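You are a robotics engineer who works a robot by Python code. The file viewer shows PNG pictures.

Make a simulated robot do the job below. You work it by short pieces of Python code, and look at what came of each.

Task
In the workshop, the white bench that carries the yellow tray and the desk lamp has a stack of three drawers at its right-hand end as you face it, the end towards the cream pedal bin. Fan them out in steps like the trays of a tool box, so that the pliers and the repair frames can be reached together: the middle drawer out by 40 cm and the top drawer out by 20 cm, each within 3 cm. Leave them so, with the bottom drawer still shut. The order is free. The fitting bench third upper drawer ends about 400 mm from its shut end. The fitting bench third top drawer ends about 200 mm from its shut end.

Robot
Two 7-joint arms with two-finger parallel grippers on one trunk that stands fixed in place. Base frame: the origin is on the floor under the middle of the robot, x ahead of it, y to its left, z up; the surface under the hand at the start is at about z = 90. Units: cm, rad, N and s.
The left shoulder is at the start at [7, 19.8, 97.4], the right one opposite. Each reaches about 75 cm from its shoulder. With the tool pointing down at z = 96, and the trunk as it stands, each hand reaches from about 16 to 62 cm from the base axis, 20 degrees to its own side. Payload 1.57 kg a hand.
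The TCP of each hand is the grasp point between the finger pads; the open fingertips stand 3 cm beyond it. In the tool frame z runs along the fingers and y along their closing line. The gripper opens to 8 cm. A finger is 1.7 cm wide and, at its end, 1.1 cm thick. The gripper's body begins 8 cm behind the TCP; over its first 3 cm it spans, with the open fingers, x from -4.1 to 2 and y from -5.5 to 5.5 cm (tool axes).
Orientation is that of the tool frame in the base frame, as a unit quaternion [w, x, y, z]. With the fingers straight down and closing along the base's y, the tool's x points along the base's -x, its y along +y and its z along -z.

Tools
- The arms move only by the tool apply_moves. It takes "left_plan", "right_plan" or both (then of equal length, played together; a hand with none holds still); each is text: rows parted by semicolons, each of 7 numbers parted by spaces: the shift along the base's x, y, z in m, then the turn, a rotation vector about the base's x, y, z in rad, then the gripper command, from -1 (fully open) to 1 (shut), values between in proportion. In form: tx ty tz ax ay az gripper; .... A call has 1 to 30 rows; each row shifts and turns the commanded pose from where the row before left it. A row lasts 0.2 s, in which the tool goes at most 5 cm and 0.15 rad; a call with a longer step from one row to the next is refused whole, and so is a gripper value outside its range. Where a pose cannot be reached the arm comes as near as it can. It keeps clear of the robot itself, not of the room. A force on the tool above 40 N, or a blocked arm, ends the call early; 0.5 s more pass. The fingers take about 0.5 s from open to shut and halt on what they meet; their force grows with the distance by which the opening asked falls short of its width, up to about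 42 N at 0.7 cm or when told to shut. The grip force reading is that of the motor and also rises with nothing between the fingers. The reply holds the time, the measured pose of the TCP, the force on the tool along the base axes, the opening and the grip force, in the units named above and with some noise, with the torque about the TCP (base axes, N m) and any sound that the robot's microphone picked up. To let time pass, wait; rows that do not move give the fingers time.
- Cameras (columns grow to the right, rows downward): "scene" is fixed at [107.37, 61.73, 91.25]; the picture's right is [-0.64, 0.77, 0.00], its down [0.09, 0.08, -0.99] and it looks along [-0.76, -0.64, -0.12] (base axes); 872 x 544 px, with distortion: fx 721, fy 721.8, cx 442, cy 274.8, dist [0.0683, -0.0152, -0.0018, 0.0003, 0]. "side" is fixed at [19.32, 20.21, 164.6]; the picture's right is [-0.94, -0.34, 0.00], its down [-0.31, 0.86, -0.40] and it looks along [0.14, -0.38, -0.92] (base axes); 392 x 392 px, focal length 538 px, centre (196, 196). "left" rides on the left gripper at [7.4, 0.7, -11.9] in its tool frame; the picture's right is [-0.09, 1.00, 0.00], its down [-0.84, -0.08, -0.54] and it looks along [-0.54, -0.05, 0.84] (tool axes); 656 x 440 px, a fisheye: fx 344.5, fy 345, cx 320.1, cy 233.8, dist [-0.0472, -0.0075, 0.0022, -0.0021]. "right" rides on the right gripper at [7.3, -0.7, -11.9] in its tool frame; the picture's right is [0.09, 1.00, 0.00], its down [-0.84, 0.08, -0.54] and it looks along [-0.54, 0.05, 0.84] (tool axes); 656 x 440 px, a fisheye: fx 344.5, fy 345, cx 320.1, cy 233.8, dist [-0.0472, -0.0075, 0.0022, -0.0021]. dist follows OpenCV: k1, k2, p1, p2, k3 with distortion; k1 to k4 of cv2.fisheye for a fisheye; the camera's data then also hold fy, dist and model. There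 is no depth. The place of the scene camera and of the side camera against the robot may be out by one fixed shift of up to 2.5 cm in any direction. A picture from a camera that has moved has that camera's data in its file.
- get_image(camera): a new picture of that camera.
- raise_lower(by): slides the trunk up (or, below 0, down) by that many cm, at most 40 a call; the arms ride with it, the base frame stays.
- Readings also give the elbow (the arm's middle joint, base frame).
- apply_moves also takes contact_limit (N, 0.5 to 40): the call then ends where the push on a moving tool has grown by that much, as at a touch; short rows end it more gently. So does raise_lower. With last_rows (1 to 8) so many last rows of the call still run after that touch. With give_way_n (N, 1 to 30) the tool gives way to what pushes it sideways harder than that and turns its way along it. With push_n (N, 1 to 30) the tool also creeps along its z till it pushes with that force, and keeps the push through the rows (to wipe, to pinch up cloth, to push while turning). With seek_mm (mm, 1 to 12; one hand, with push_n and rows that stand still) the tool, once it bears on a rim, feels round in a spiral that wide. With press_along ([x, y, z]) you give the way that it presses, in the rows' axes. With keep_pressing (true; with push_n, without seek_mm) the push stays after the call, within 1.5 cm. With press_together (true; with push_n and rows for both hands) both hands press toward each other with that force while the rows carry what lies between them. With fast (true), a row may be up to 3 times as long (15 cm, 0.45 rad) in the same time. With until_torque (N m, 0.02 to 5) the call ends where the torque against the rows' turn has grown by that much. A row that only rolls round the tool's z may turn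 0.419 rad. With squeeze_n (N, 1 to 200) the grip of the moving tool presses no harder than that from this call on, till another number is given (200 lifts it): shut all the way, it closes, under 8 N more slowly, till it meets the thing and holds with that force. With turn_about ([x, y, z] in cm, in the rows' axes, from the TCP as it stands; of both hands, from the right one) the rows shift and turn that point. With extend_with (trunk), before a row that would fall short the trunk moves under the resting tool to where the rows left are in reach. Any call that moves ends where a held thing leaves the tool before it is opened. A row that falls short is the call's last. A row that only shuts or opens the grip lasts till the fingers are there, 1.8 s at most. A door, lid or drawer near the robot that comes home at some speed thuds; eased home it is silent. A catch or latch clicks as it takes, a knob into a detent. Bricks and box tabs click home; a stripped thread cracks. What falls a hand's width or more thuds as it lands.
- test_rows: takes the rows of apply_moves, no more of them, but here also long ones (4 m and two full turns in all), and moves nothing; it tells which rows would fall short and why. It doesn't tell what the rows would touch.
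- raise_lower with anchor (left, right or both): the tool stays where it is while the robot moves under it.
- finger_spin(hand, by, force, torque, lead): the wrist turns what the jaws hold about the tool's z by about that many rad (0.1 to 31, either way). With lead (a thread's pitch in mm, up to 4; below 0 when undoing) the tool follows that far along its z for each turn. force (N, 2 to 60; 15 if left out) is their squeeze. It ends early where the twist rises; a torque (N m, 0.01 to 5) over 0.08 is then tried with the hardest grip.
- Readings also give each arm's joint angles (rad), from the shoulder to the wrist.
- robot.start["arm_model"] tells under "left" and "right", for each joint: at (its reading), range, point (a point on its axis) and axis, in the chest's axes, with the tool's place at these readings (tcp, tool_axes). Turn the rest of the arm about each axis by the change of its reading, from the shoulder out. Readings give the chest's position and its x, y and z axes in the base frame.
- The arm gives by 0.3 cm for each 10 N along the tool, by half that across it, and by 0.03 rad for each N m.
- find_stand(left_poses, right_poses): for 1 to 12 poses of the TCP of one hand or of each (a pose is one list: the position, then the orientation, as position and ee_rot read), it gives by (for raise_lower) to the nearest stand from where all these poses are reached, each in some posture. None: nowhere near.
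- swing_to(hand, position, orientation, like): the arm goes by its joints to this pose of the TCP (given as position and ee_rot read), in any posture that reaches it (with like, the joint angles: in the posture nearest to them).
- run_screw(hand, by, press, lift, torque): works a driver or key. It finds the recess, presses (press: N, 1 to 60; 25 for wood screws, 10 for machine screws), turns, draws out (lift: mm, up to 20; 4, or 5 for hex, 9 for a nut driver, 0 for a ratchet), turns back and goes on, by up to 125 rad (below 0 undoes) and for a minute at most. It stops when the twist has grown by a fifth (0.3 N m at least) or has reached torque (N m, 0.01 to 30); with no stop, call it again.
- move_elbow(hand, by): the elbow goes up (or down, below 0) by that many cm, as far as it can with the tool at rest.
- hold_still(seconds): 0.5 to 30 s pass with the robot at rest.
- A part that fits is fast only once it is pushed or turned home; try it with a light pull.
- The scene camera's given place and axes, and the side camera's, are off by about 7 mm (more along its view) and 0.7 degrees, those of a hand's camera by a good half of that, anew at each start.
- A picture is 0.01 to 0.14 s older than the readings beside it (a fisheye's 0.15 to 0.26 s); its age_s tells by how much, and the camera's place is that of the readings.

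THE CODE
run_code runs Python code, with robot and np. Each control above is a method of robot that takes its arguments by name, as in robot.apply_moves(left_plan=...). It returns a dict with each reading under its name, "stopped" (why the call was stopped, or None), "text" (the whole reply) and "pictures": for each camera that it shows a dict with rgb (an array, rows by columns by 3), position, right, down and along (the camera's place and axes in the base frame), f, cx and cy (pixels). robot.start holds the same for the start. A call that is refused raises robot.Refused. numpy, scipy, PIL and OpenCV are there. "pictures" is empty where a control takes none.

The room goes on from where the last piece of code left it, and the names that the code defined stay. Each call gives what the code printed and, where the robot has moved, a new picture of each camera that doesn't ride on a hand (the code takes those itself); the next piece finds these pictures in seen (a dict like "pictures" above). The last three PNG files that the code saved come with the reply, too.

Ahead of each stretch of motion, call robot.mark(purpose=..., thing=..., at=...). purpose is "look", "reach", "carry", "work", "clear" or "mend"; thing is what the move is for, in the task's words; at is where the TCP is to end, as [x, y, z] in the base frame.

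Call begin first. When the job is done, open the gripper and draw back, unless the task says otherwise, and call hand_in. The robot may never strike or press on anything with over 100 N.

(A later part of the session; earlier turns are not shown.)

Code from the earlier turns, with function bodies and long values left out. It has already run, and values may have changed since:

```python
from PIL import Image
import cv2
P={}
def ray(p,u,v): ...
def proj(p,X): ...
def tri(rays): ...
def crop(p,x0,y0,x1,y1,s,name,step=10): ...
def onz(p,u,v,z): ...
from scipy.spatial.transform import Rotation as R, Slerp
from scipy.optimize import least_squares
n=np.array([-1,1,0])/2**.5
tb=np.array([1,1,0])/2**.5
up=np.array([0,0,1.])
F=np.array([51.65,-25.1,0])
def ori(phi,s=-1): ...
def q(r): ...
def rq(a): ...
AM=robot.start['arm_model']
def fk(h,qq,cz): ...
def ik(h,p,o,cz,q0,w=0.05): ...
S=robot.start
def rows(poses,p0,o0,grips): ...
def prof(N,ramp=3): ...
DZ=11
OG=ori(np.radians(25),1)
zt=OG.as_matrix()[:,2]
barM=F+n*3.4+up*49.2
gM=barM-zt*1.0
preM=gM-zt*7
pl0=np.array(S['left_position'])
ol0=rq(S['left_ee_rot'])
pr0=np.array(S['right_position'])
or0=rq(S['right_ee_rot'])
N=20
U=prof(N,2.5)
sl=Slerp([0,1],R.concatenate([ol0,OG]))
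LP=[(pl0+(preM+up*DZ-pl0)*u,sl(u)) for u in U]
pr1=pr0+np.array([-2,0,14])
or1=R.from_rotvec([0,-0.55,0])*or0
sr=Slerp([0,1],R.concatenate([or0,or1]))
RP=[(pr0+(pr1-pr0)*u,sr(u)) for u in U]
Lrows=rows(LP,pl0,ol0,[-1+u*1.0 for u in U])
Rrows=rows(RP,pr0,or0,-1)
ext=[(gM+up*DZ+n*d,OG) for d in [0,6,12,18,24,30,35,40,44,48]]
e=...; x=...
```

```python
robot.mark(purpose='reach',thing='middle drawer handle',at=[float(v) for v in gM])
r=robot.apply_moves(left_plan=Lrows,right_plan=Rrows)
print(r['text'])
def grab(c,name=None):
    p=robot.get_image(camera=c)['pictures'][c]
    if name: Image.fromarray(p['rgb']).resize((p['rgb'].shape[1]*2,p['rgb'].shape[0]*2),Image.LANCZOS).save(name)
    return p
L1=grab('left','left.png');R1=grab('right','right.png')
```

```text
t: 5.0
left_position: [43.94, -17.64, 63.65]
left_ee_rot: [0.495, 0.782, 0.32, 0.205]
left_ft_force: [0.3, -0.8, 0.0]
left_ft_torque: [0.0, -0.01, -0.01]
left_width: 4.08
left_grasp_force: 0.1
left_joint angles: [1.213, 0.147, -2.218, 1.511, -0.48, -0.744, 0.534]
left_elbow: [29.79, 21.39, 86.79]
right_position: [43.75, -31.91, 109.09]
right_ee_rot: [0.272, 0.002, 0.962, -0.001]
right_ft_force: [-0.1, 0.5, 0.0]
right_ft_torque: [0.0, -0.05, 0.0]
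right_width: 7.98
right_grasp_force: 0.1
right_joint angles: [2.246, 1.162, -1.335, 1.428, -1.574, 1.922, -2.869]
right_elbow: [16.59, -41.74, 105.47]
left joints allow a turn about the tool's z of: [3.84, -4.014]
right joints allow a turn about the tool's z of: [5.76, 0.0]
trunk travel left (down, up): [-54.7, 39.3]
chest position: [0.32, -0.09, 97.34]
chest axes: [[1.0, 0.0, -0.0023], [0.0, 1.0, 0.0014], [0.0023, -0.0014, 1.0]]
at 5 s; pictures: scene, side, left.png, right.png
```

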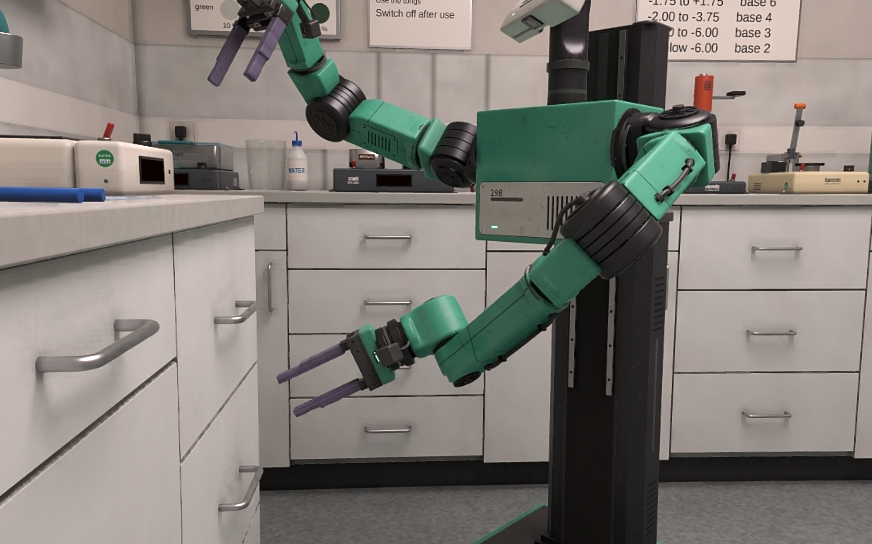

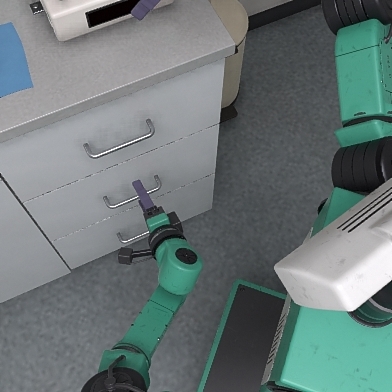

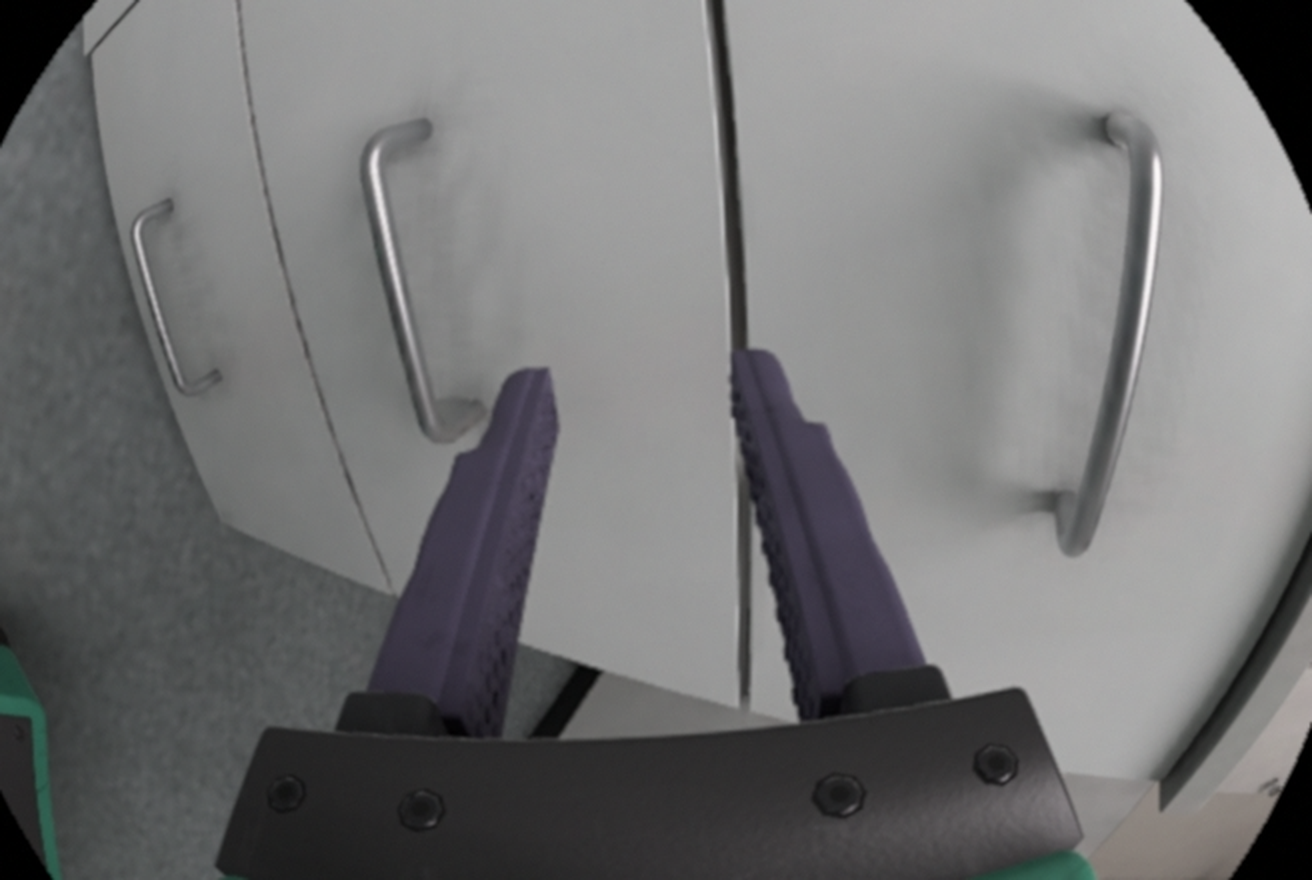

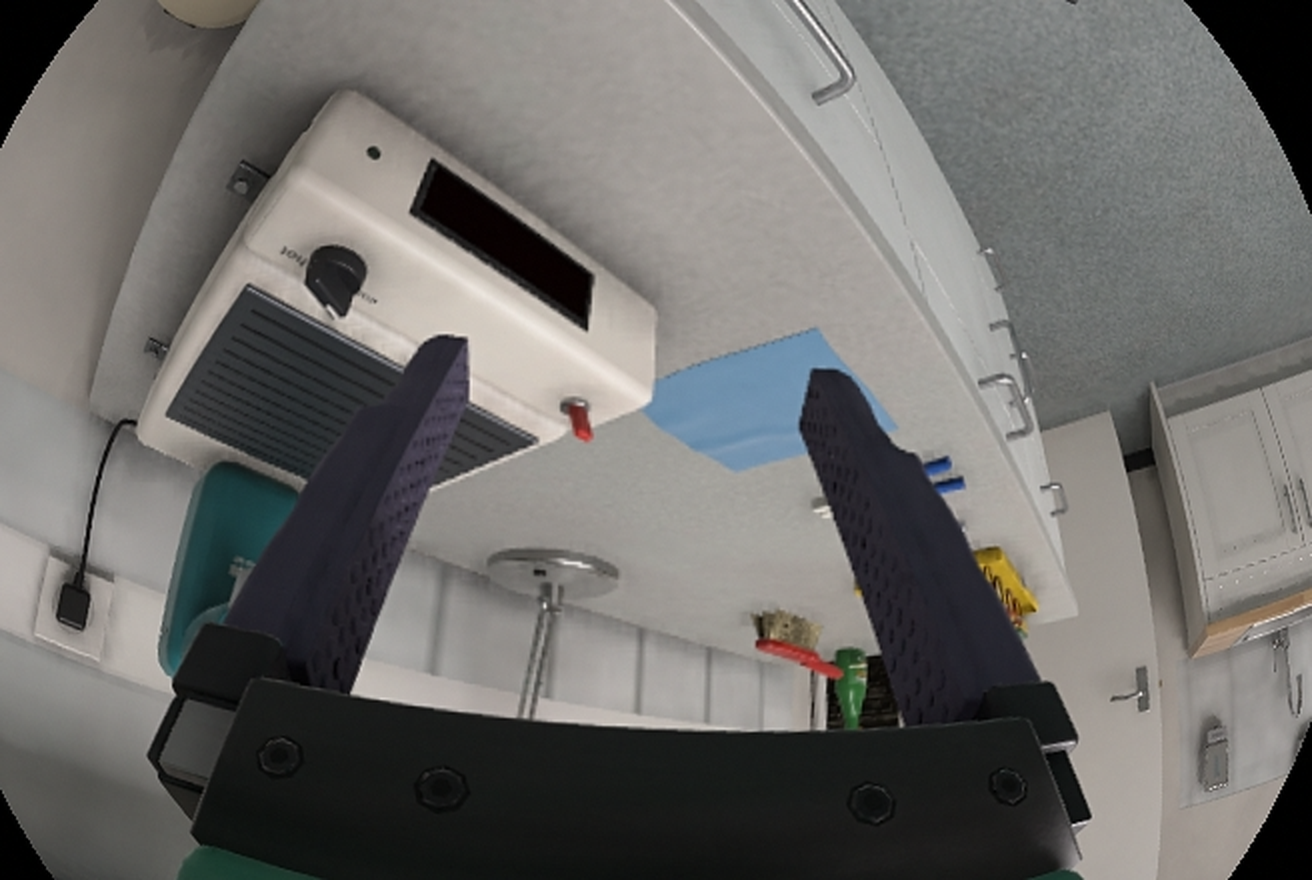

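```python
r=robot.raise_lower(by=-DZ);print(r['text'])
L2=grab('left')
def overlay(p,name,pts,s=2):
    a=np.array(Image.fromarray(p['rgb']).resize((p['rgb'].shape[1]*s,p['rgb'].shape[0]*s),Image.LANCZOS))
    for u,v in proj(p,pts): cv2.circle(a,(int((u+.5)*s),int((v+.5)*s)),3,(255,0,0),-1)
    Image.fromarray(a).save(name)
def hpts(z,d=0): return [F+up*z+n*(d+3.4)+tb*k for k in (-4,-2,0,2,4)]+[F+up*z+n*d+tb*k for k in (-6.5,6.5)]
overlay(L1,'c1.png',hpts(49.2)+hpts(74.5));overlay(L2,'left.png',hpts(49.2)+hpts(74.5))
```

```text
t: 6.9
left_position: [44.14, -17.36, 52.68]
left_ee_rot: [0.495, 0.781, 0.321, 0.204]
left_ft_force: [0.6, -0.8, 0.2]
left_ft_torque: [0.0, -0.02, -0.01]
left_width: 4.08
left_grasp_force: 0.1
left_joint angles: [1.211, 0.148, -2.218, 1.508, -0.482, -0.742, 0.536]
left_elbow: [29.82, 21.07, 75.97]
right_position: [43.76, -31.83, 98.29]
right_ee_rot: [0.272, 0.002, 0.962, -0.001]
right_ft_force: [0.0, -0.5, -0.1]
right_ft_torque: [0.03, 0.01, 0.01]
right_width: 7.98
right_grasp_force: 0.1
right_joint angles: [2.262, 1.162, -1.358, 1.428, -1.566, 1.915, -2.869]
right_elbow: [16.18, -41.71, 94.83]
trunk travel left (down, up): [-43.7, 50.3]
chest position: [0.2, -0.06, 86.44]
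chest axes: [[1.0, 0.0, -0.002], [0.0, 1.0, 0.0012], [0.002, -0.0012, 1.0]]
at 7 s; pictures: scene, side, c1.png, left.png
```

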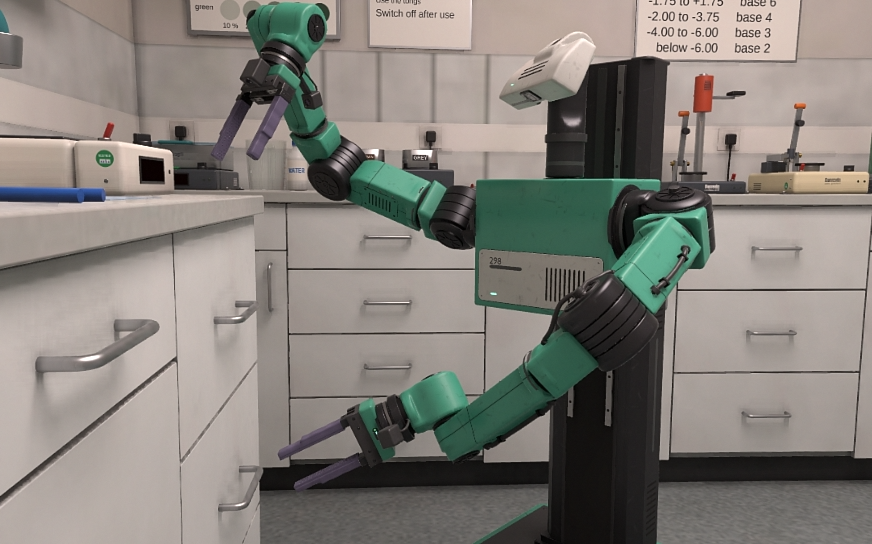

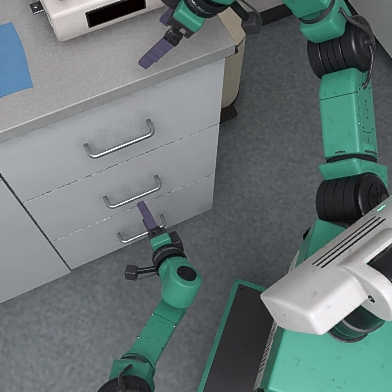

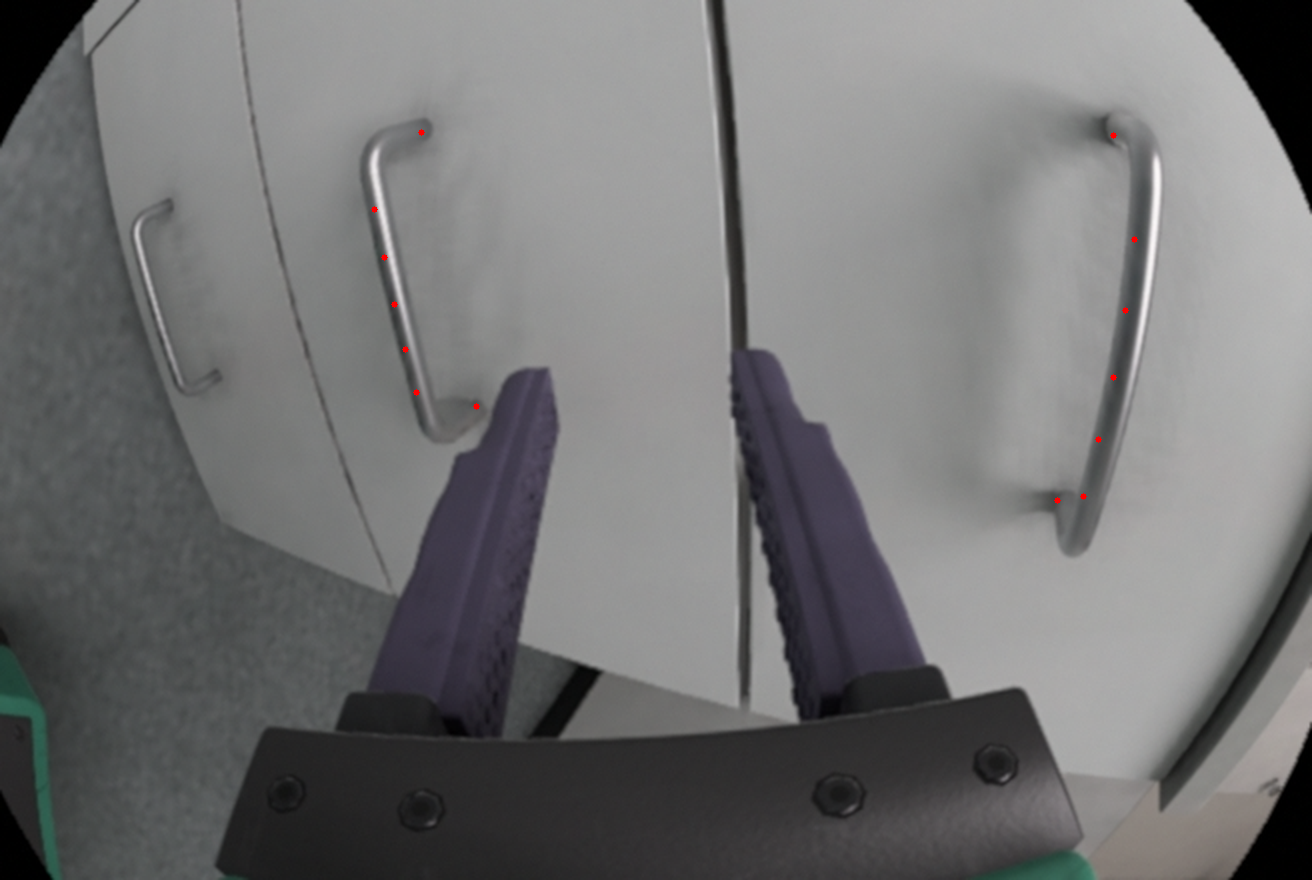

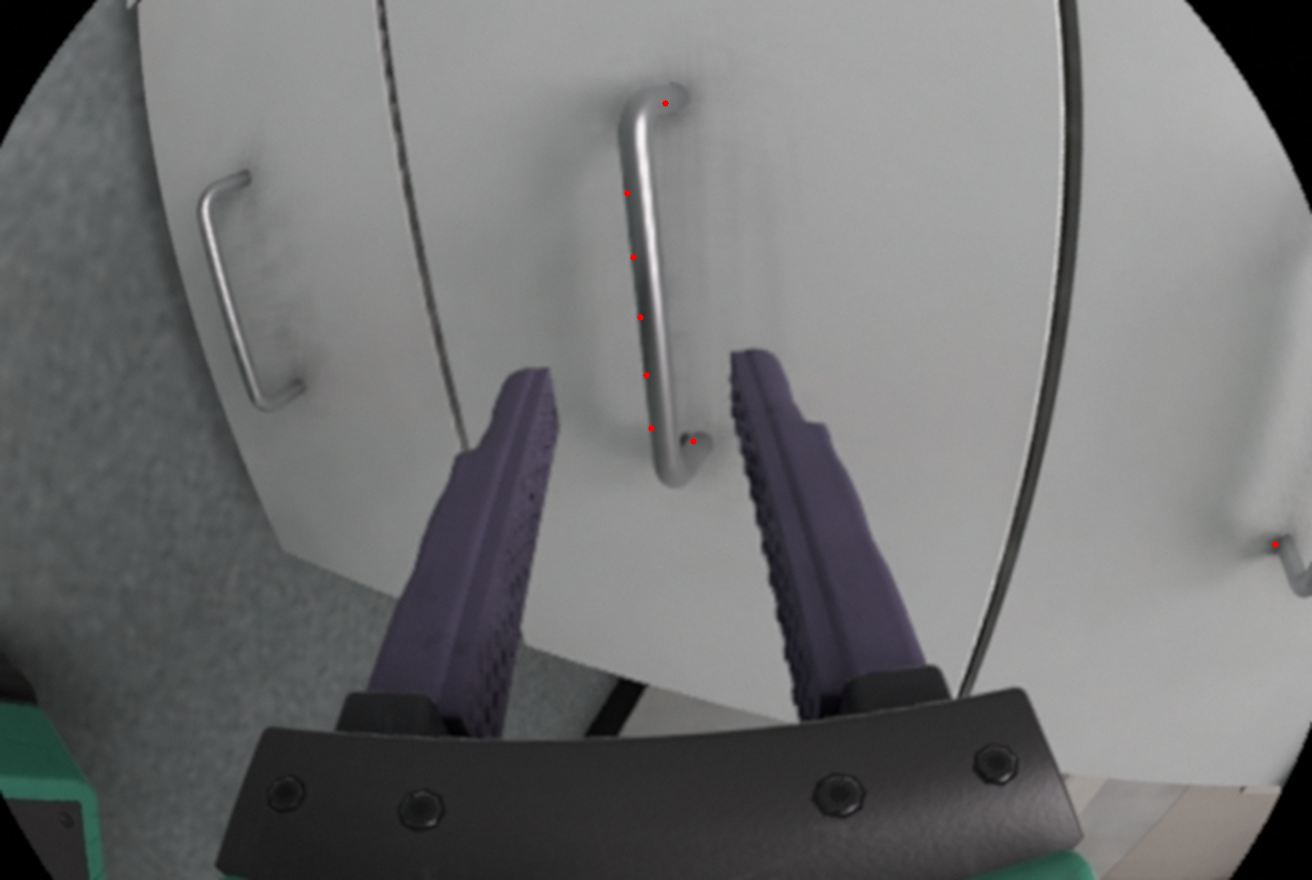

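```python
h=lambda u,v:(u/2-.25,v/2-.25)
def fitbar(ob,z0):
    def f(x):
        B=F+n*x[0]+up*x[1];res=[]
        for p,uv in ob:
            o,d=ray(p,*uv);m=np.cross(d,tb);m/=np.linalg.norm(m);res.append((B-o)@m)
        return res
    s=least_squares(f,[3.4,z0]);return s.x,s.fun
print(fitbar([(L1,h(399,300)),(L2,h(652,300)),(P['left'],(150,120.5)),(P['right'],(361,93.5))],49))
print(fitbar([(L1,h(399,300)),(L2,h(652,300))],49))
print(fitbar([(L1,h(1125,377)),(P['left'],(73,177.5)),(P['right'],(400,150))],74))
for a,b in [((424,128),(674,98)),((476,411),(696,443))]:
    X,e=tri([ray(L1,*h(*a)),ray(L2,*h(*b))]);print((X-F)@n,(X-F)@tb,X[2],e)
pc=np.array(r['left_position']);oc=rq(r['left_ee_rot'])
print(2*proj(L2,[pc+oc.apply([.85,s*2.04,3]) for s in (-1,1)])+.5)
```

```text
(array([ 3.47, 49.7 ]), array([ 0.06, -0.01, -0.06,  0.02]))
(array([ 3.64, 49.79]), array([0., 0.]))
(array([ 3.51, 74.77]), array([-0.09,  0.13, -0.12]))
0.30656983217466055 6.665469686982014 49.67199299801441 [0.01, 0.01]
0.24213485155863237 -6.500452990747629 49.424867862638195 [0.09, 0.09]
[[551.33 362.51]
 [721.84 347.6 ]]
at 7 s; pictures: none, as the robot has not moved
```

```python
barM=F+n*3.5+up*49.6;barT=F+n*3.5+up*74.75
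gM=barM-zt*1.0
robot.mark(purpose='reach',thing='middle drawer handle',at=[float(v) for v in gM])
pc=(np.array(r['left_position'])+preM)/2
U=prof(5,2)
poses=[(pc+(gM-pc)*u,OG) for u in U]+[(gM,OG)]*2
r=robot.apply_moves(left_plan=rows(poses,pc,OG,[0,0.1,0.2,0.3,0.3,0.6,1]));print(r['text'])
rg_M=r
L3=grab('left','left.png')
```

```text
t: 9.3
left_position: [48.44, -21.94, 49.96]
left_ee_rot: [0.495, 0.781, 0.323, 0.204]
left_ft_force: [0.2, 0.9, 0.6]
left_mean force: [-0.22, -0.11, 0.05]
left_ft_torque: [-0.08, 0.06, -0.06]
left_width: 0.95
left_grasp_force: 41.8
left_joint angles: [1.087, -0.072, -2.159, 1.033, -0.553, -0.517, 0.639]
left_elbow: [28.25, 15.63, 73.55]
right_position: [43.7, -31.78, 98.02]
right_ee_rot: [0.272, 0.001, 0.962, 0.0]
right_ft_force: [0.3, 0.3, 0.0]
right_mean force: [-0.05, -0.2, -0.09]
right_ft_torque: [0.01, 0.01, 0.01]
right_width: 7.98
right_grasp_force: 0.1
right_joint angles: [2.262, 1.162, -1.358, 1.429, -1.566, 1.915, -2.869]
right_elbow: [16.18, -41.71, 94.83]
left joints allow a turn about the tool's z of: [4.014, -2.443]
trunk travel left (down, up): [-43.7, 50.3]
chest position: [0.29, -0.17, 86.38]
chest axes: [[1.0, 0.0, -0.0028], [0.0, 1.0, 0.0018], [0.0028, -0.0018, 1.0]]
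at 9 s; pictures: scene, side, left.png
```

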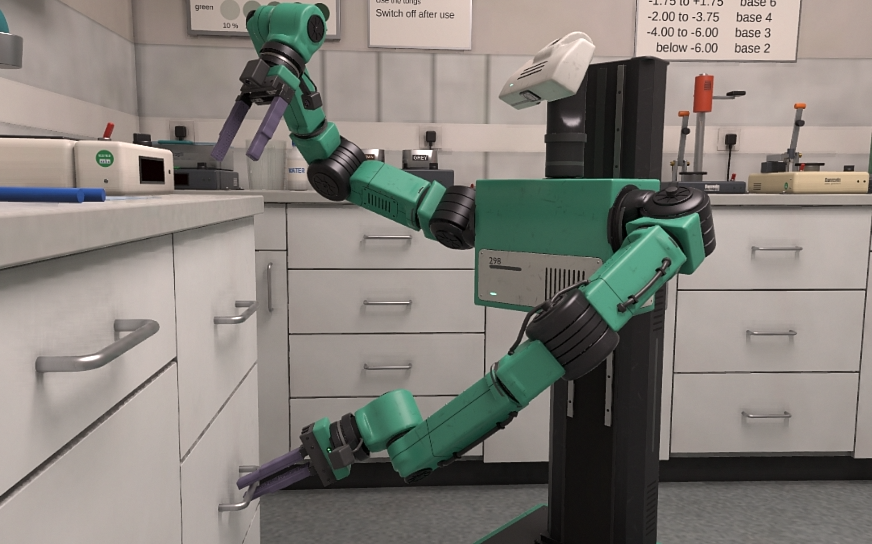

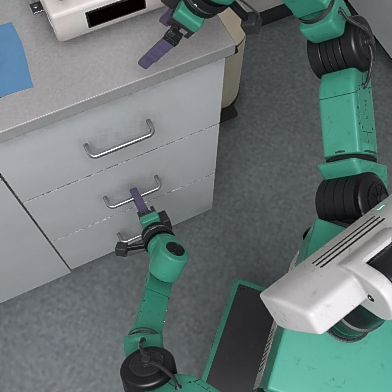

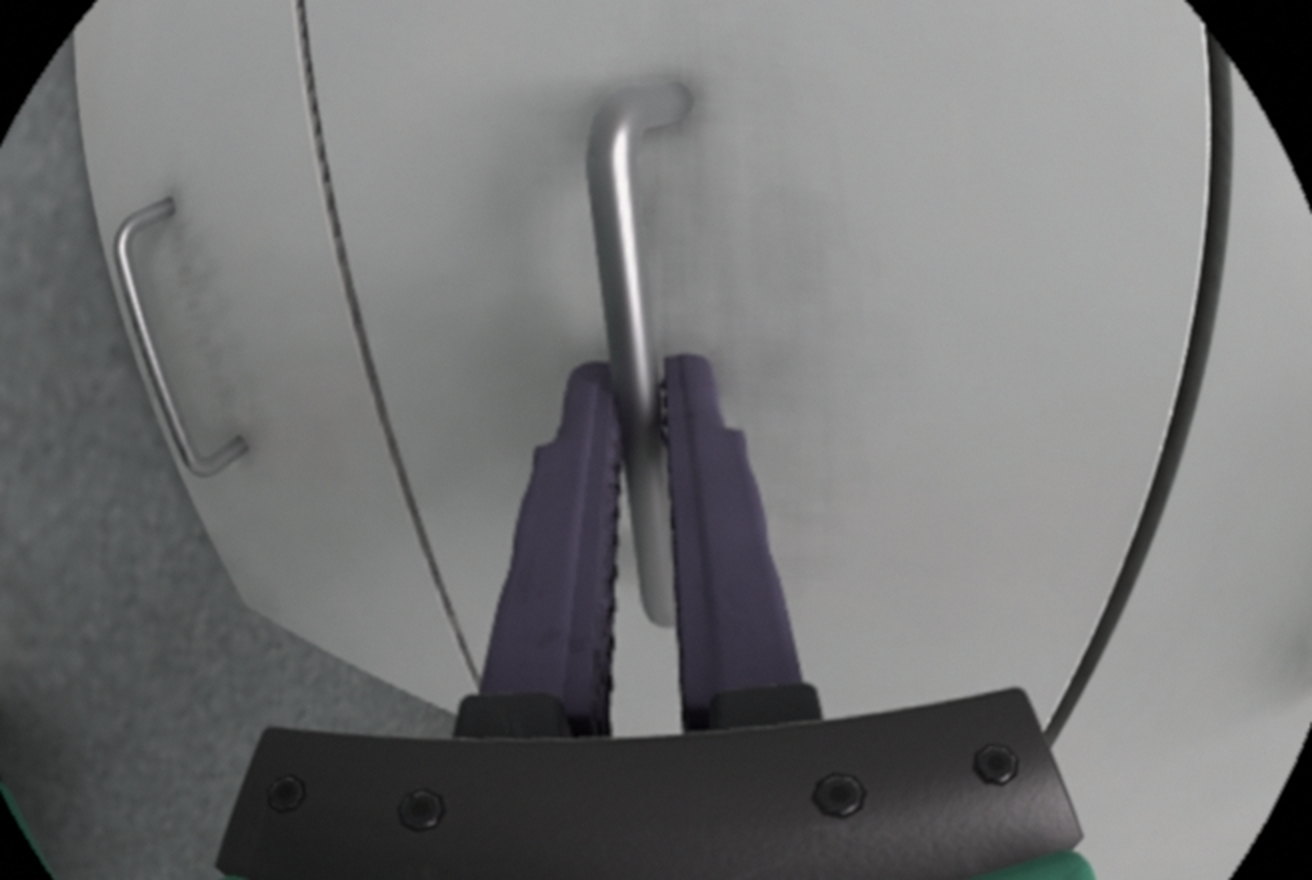

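```python
U=prof(28,6)
pull=rows([(gM+n*40*u,OG) for u in U],gM,OG,1)
t=robot.test_rows(left_plan=pull)['text'];print(t)
if 'every row' in t:
    robot.mark(purpose='work',thing='middle drawer',at=[float(v) for v in gM+n*40])
    r=robot.apply_moves(left_plan=pull,give_way_n=10);print(r['text'])
    d=np.array(r['left_position'])-rg_M['left_position'];print(r['stopped'],d@n,d@tb,d[2])
    L4=grab('left','left.png');R4=grab('right','right.png')
```

```text
every row is in reach
t: 15.1
left_position: [20.42, 6.11, 49.99]
left_ee_rot: [0.496, 0.782, 0.321, 0.2]
left_ft_force: [-1.1, -4.6, -3.7]
left_ft_torque: [-0.05, 0.09, -0.05]
left_width: 0.95
left_grasp_force: 41.8
left_joint angles: [0.916, 1.044, -2.578, 2.091, -1.468, -1.037, 0.632]
left_elbow: [16.78, 40.65, 75.98]
right_position: [43.69, -31.74, 98.02]
right_ee_rot: [0.272, 0.001, 0.962, 0.0]
right_ft_force: [-1.0, -0.3, 0.1]
right_ft_torque: [-0.01, 0.02, 0.04]
right_width: 7.98
right_grasp_force: 0.0
right_joint angles: [2.26, 1.164, -1.36, 1.428, -1.566, 1.913, -2.871]
right_elbow: [16.18, -41.71, 94.83]
left joints allow a turn about the tool's z of: [3.491, -2.269]
trunk travel left (down, up): [-43.7, 50.3]
chest position: [0.23, -0.04, 86.4]
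chest axes: [[1.0, 0.0, -0.0019], [0.0, 1.0, 0.0007], [0.0019, -0.0007, 1.0]]
None 39.64747722112971 0.02121320343560086 0.030000000000001137
at 15 s; pictures: scene, side, left.png, right.png
```

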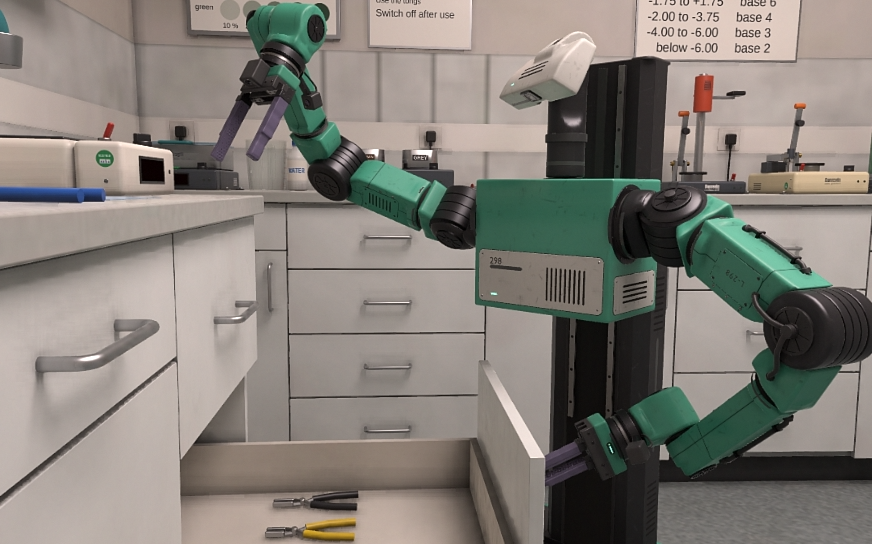

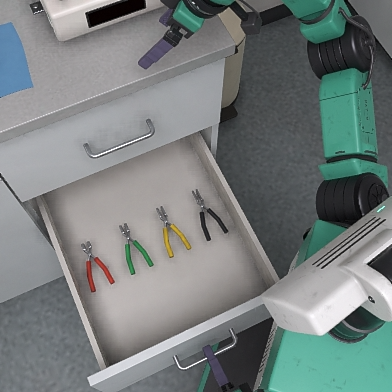

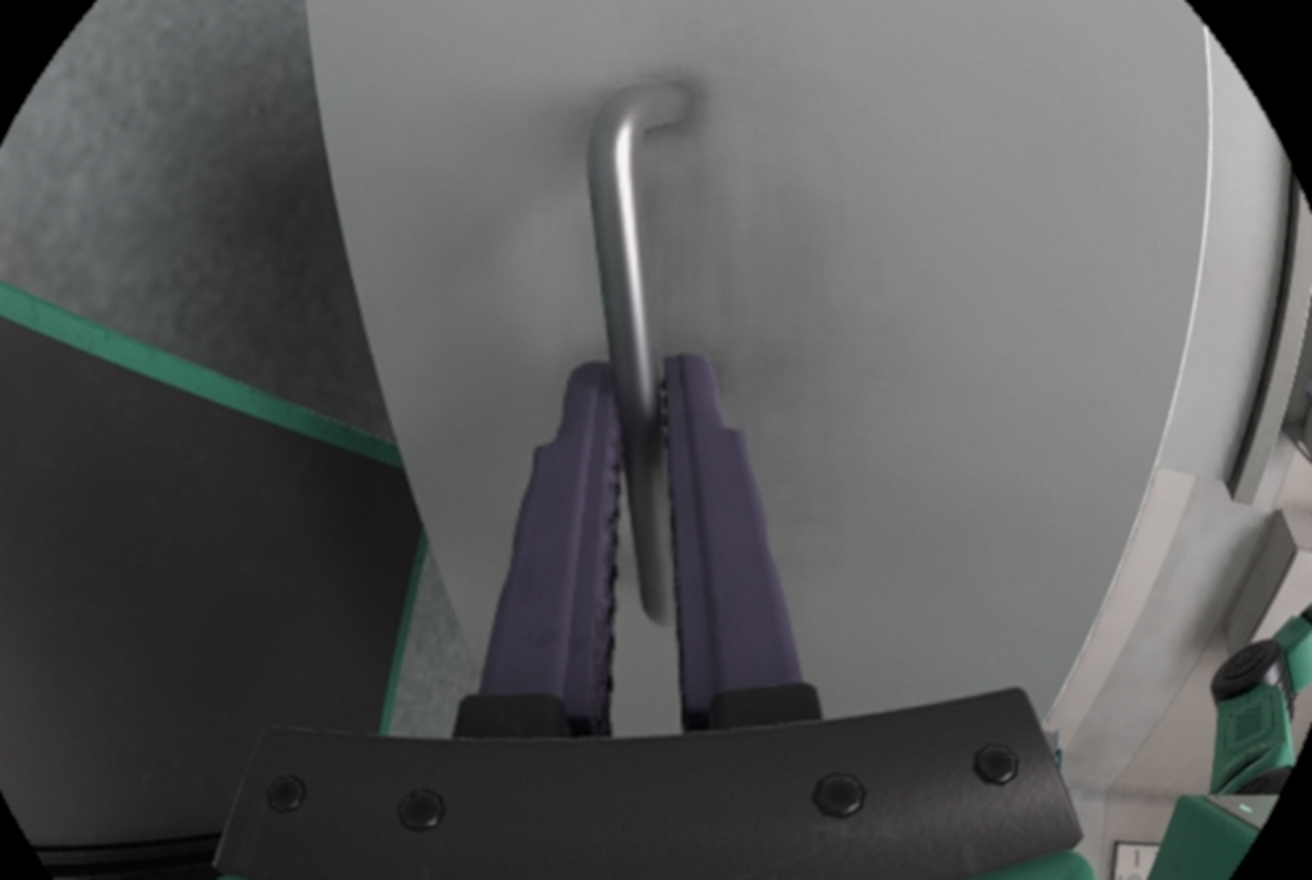

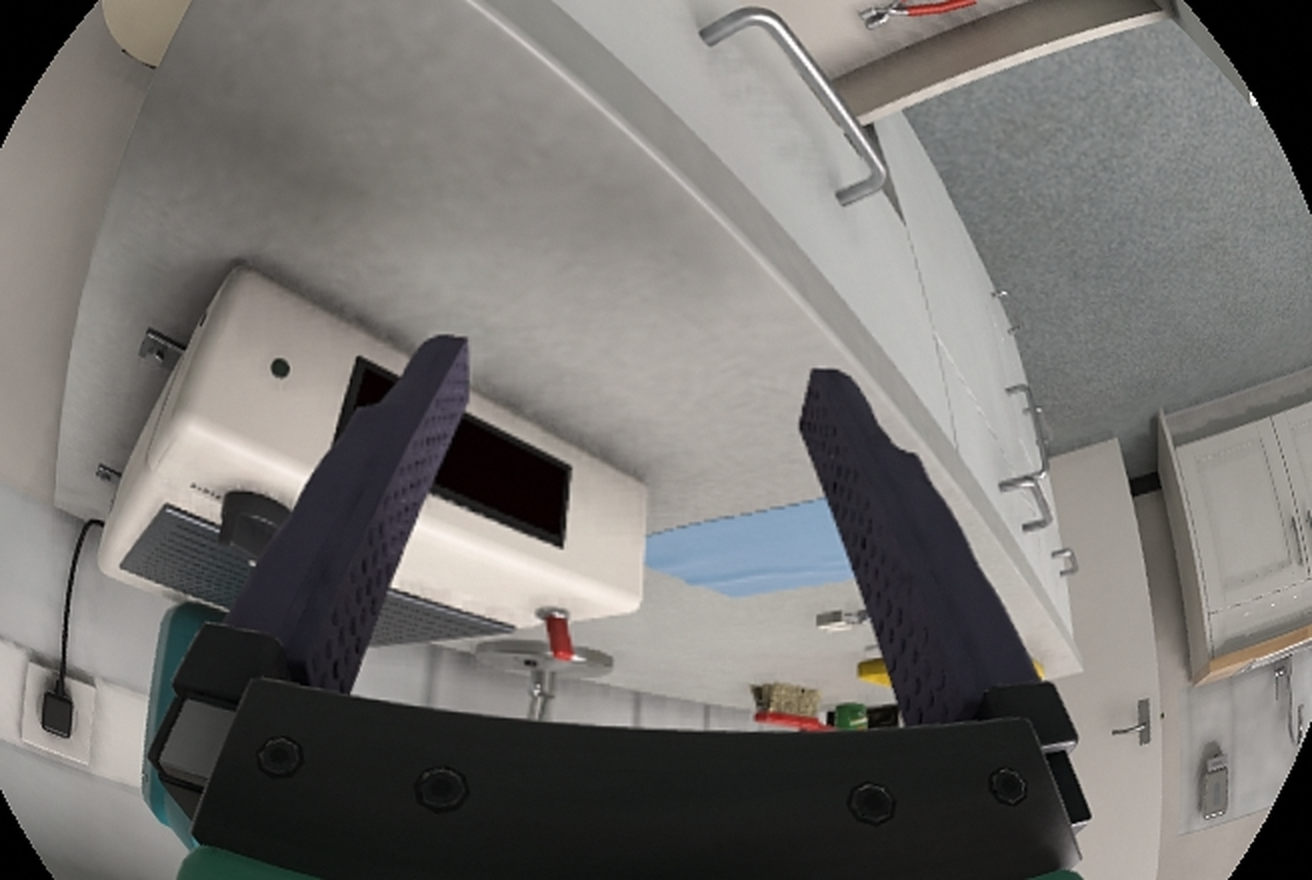

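```python
pc=np.array(r['left_position']);back=pc-zt*6
gT=barT-zt*1.0
for lift in [16,20,23,25]:
    ps=[pc-zt*3,back]+[back+(gT-zt*6-up*lift-back)*u for u in np.linspace(.1,1,10)]+[gT-up*lift+n*d for d in (0,5,10,15,20)]+[gT-up*lift+n*20-zt*k for k in (4,8,10,12)]
    print(lift,robot.test_rows(left_plan=rows([(p,OG) for p in ps],pc,OG,.2))['text'])
print('lamp base',tri([ray(R1,*h(553,570)),ray(R4,*h(545,657))]),onz(R1,*h(553,570),91.5))
```

```text
16 left hand would fall short: row 19, 20, 21 (row 19: the arm would meet the robot's body; short by 0.8 cm and 0.0 rad; the last pose is in reach with the trunk moved by 5.0 cm; with extend_with the robot looks for a place from which the rows are in reach)
20 left hand would fall short: row 20, 21 (row 20: the arm would meet the robot's body; short by 1.2 cm and 0.0 rad; the last pose is in reach with the trunk moved by 5.0 cm; with extend_with the robot looks for a place from which the rows are in reach)
23 every row is in reach
25 every row is in reach
lamp base (array([113.  , -38.28,  90.74]), [0.05, 0.05]) [110.46 -38.05  91.5 ]
at 15 s; pictures: scene, side
```

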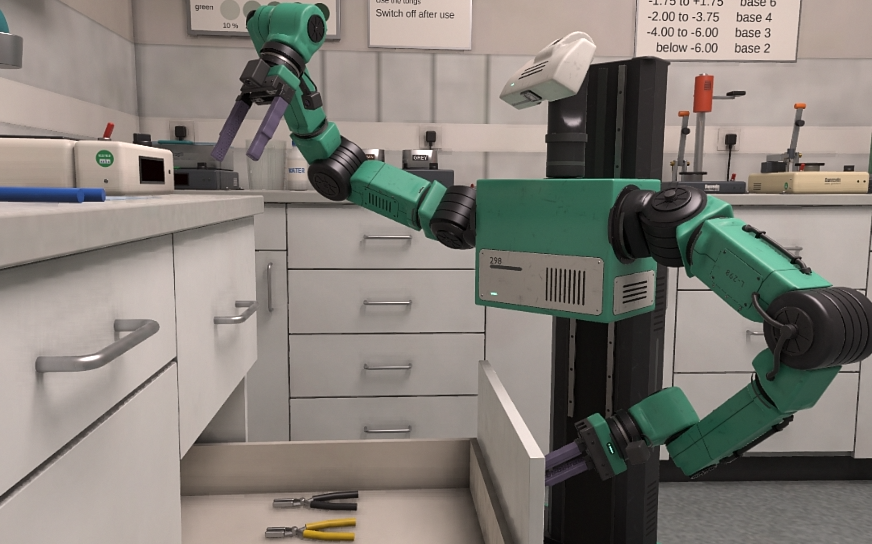

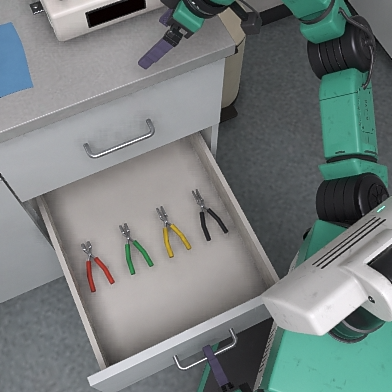

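```python
robot.mark(purpose='clear',thing='middle drawer handle',at=[float(v) for v in back])
poses=[(pc,OG)]+[(pc+(back-pc)*u,OG) for u in prof(4,2)]
r=robot.apply_moves(left_plan=rows(poses,pc,OG,.2));print(r['stopped'],r['left_position'],r['left_width'],r['left_ft_force'])
assert r['stopped'] is None and r['left_width']>2.5 and np.linalg.norm(np.array(r['left_position'])-back)<1
L5=grab('left');overlay(L5,'c1.png',hpts(49.6,39.75))
robot.mark(purpose='reach',thing='top drawer handle',at=[float(v) for v in gT])
r=robot.raise_lower(by=25);print(r['stopped'],r['left_position'],r['left_ft_force'],r['right_ft_force'])
assert r['stopped'] is None
pc=np.array(r['left_position']);oc=rq(r['left_ee_rot']);preT=gT-zt*5.5
print('ori err',(OG*oc.inv()).as_rotvec())
r=robot.apply_moves(left_plan=rows([(pc+(preT-pc)*u,OG) for u in prof(12,3)],pc,OG,.2));print(r['text'])
L6=grab('left');overlay(L6,'left.png',hpts(74.75,.1))
```

```text
None [16.56, 9.93, 52.7] 3.16 [1.1, 0.7, 0.1]
None [16.65, 10.03, 77.44] [0.3, 0.7, -0.1] [-0.7, 0.0, 0.6]
ori err [ 0.   -0.01  0.01]
t: 25.5
left_position: [44.96, -18.61, 77.61]
left_ee_rot: [0.496, 0.781, 0.321, 0.204]
left_ft_force: [1.0, 0.2, 0.3]
left_ft_torque: [0.02, 0.02, 0.03]
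left_width: 3.16
left_grasp_force: 0.1
left_joint angles: [0.84, 0.204, -1.801, 1.428, -0.52, -0.611, 0.087]
left_elbow: [25.04, 22.12, 94.22]
right_position: [43.72, -31.81, 122.99]
right_ee_rot: [0.272, 0.001, 0.962, 0.0]
right_ft_force: [0.6, -0.3, 0.6]
right_ft_torque: [-0.02, -0.06, 0.03]
right_width: 7.98
right_grasp_force: 0.0
right_joint angles: [2.26, 1.166, -1.358, 1.433, -1.566, 1.913, -2.868]
right_elbow: [16.18, -41.78, 119.73]
left joints allow a turn about the tool's z of: [3.84, -2.618]
trunk travel left (down, up): [-68.8, 25.2]
chest position: [0.24, -0.14, 111.47]
chest axes: [[1.0, 0.0, -0.0022], [0.0, 1.0, 0.0013], [0.0022, -0.0013, 1.0]]
at 26 s; pictures: scene, side, c1.png, left.png
```

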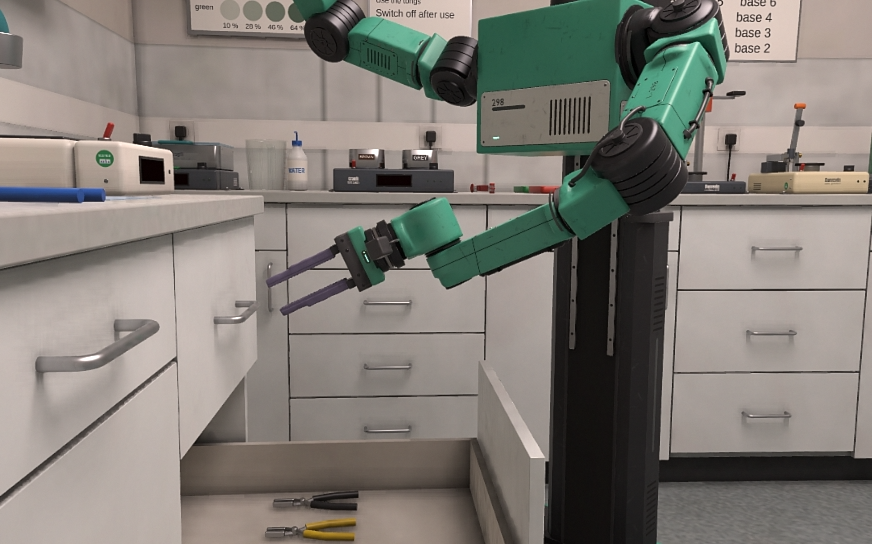

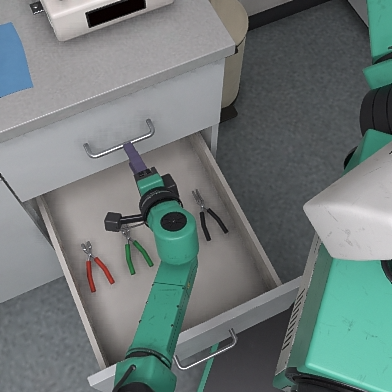

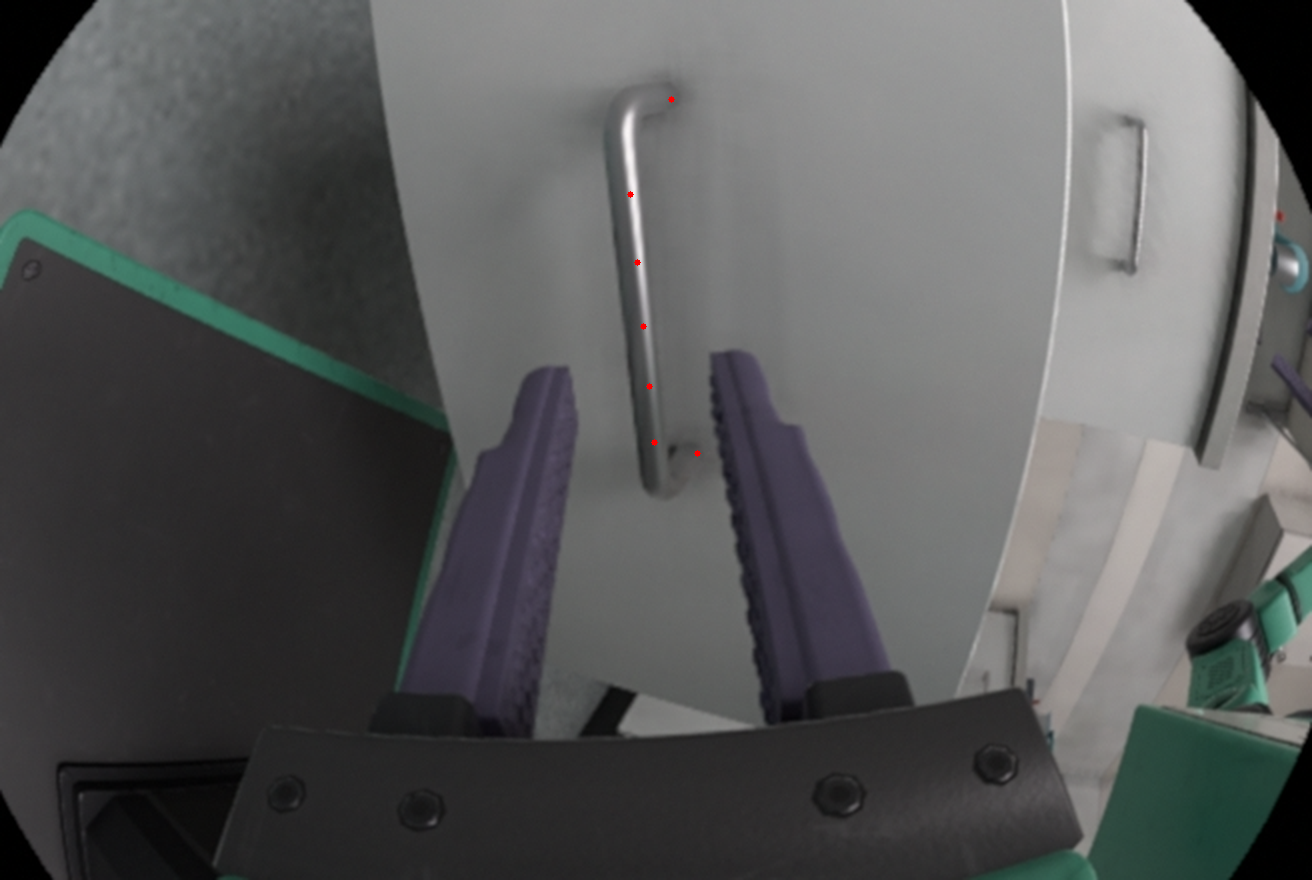

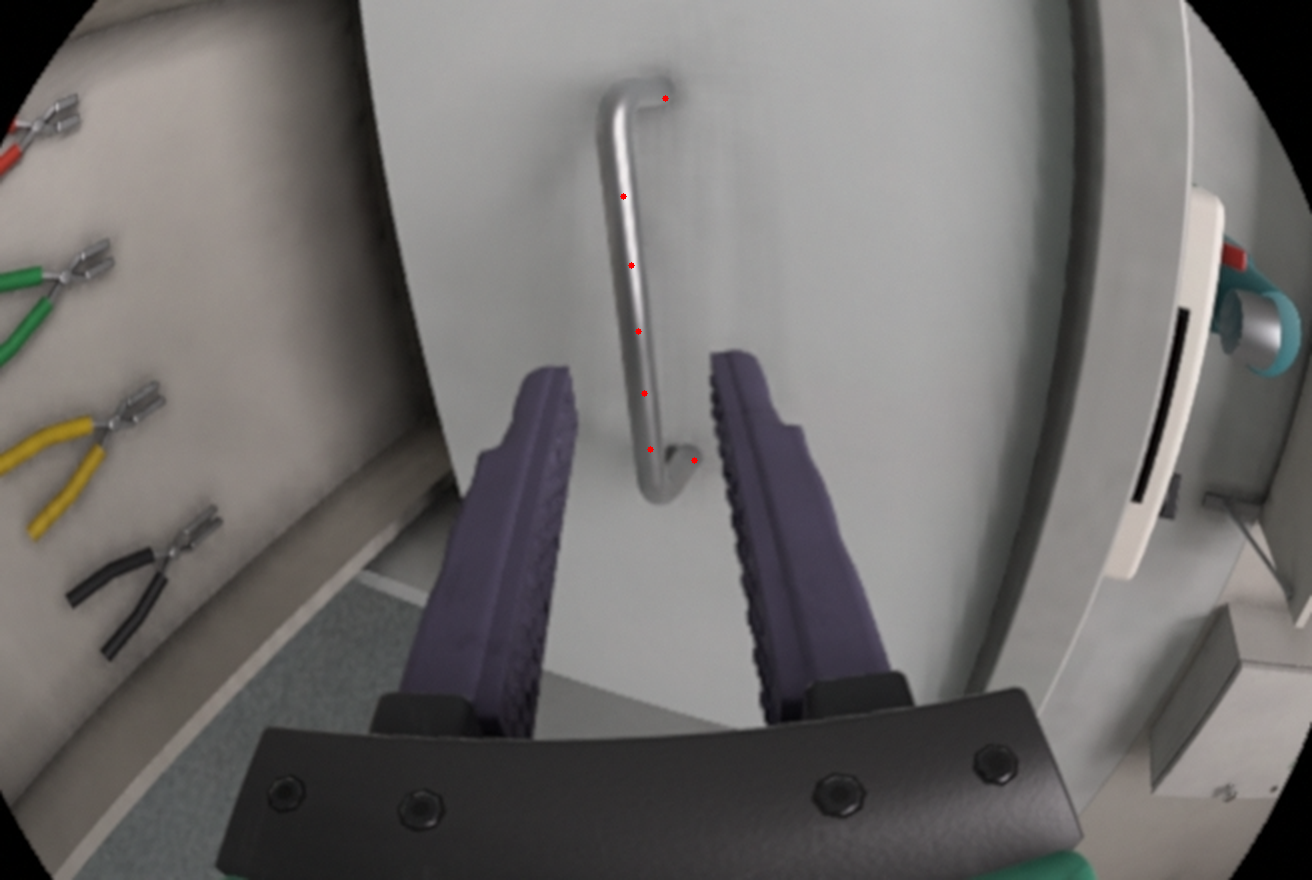

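```python
gT=F+n*3.5+up*74.65-zt*1.0
pc=(np.array(r['left_position'])+preT)/2
robot.mark(purpose='reach',thing='top drawer handle',at=[float(v) for v in gT])
poses=[(pc+(gT-pc)*u,OG) for u in prof(4,2)]+[(gT,OG)]*2
r=robot.apply_moves(left_plan=rows(poses,pc,OG,[.2,.2,.3,.3,.6,1]));rg_T=r
print(r['stopped'],r['left_position'],r['left_width'],r['left_grasp_force'],r['left_ft_force'])
L7=grab('left','c1.png')
assert r['stopped'] is None and .7<r['left_width']<1.2 and np.linalg.norm(r['left_ft_force'])<15
robot.mark(purpose='work',thing='top drawer',at=[float(v) for v in gT+n*20])
r=robot.apply_moves(left_plan=rows([(gT+n*20.2*u,OG) for u in prof(16,5)],gT,OG,1),give_way_n=10);print(r['text'])
d=np.array(r['left_position'])-rg_T['left_position'];print(r['stopped'],d@n,d@tb,d[2])
L8=grab('left','left.png')
```

```text
None [48.5, -21.99, 75.01] 0.98 41.9 [1.2, -1.6, 1.5]
t: 31.3
left_position: [34.17, -7.75, 74.97]
left_ee_rot: [0.495, 0.782, 0.322, 0.201]
left_ft_force: [2.6, -0.7, -0.5]
left_ft_torque: [0.13, 0.18, 0.04]
left_width: 0.98
left_grasp_force: 41.8
left_joint angles: [0.592, 0.658, -1.819, 1.85, -0.918, -0.702, 0.173]
left_elbow: [18.41, 33.18, 93.45]
right_position: [43.77, -31.82, 122.97]
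right_ee_rot: [0.272, 0.0, 0.962, -0.001]
right_ft_force: [0.1, -0.1, 0.9]
right_ft_torque: [0.01, 0.01, 0.02]
right_width: 7.98
right_grasp_force: 0.0
right_joint angles: [2.258, 1.166, -1.358, 1.431, -1.566, 1.913, -2.869]
right_elbow: [16.05, -41.71, 119.89]
left joints allow a turn about the tool's z of: [3.665, -5.236]
trunk travel left (down, up): [-68.8, 25.2]
chest position: [0.28, -0.11, 111.47]
chest axes: [[1.0, 0.0001, -0.0025], [-0.0001, 1.0, 0.0011], [0.0025, -0.0011, 1.0]]
None 20.202040738499658 -0.0636396103067894 -0.04000000000000625
at 31 s; pictures: scene, side, c1.png, left.png
```

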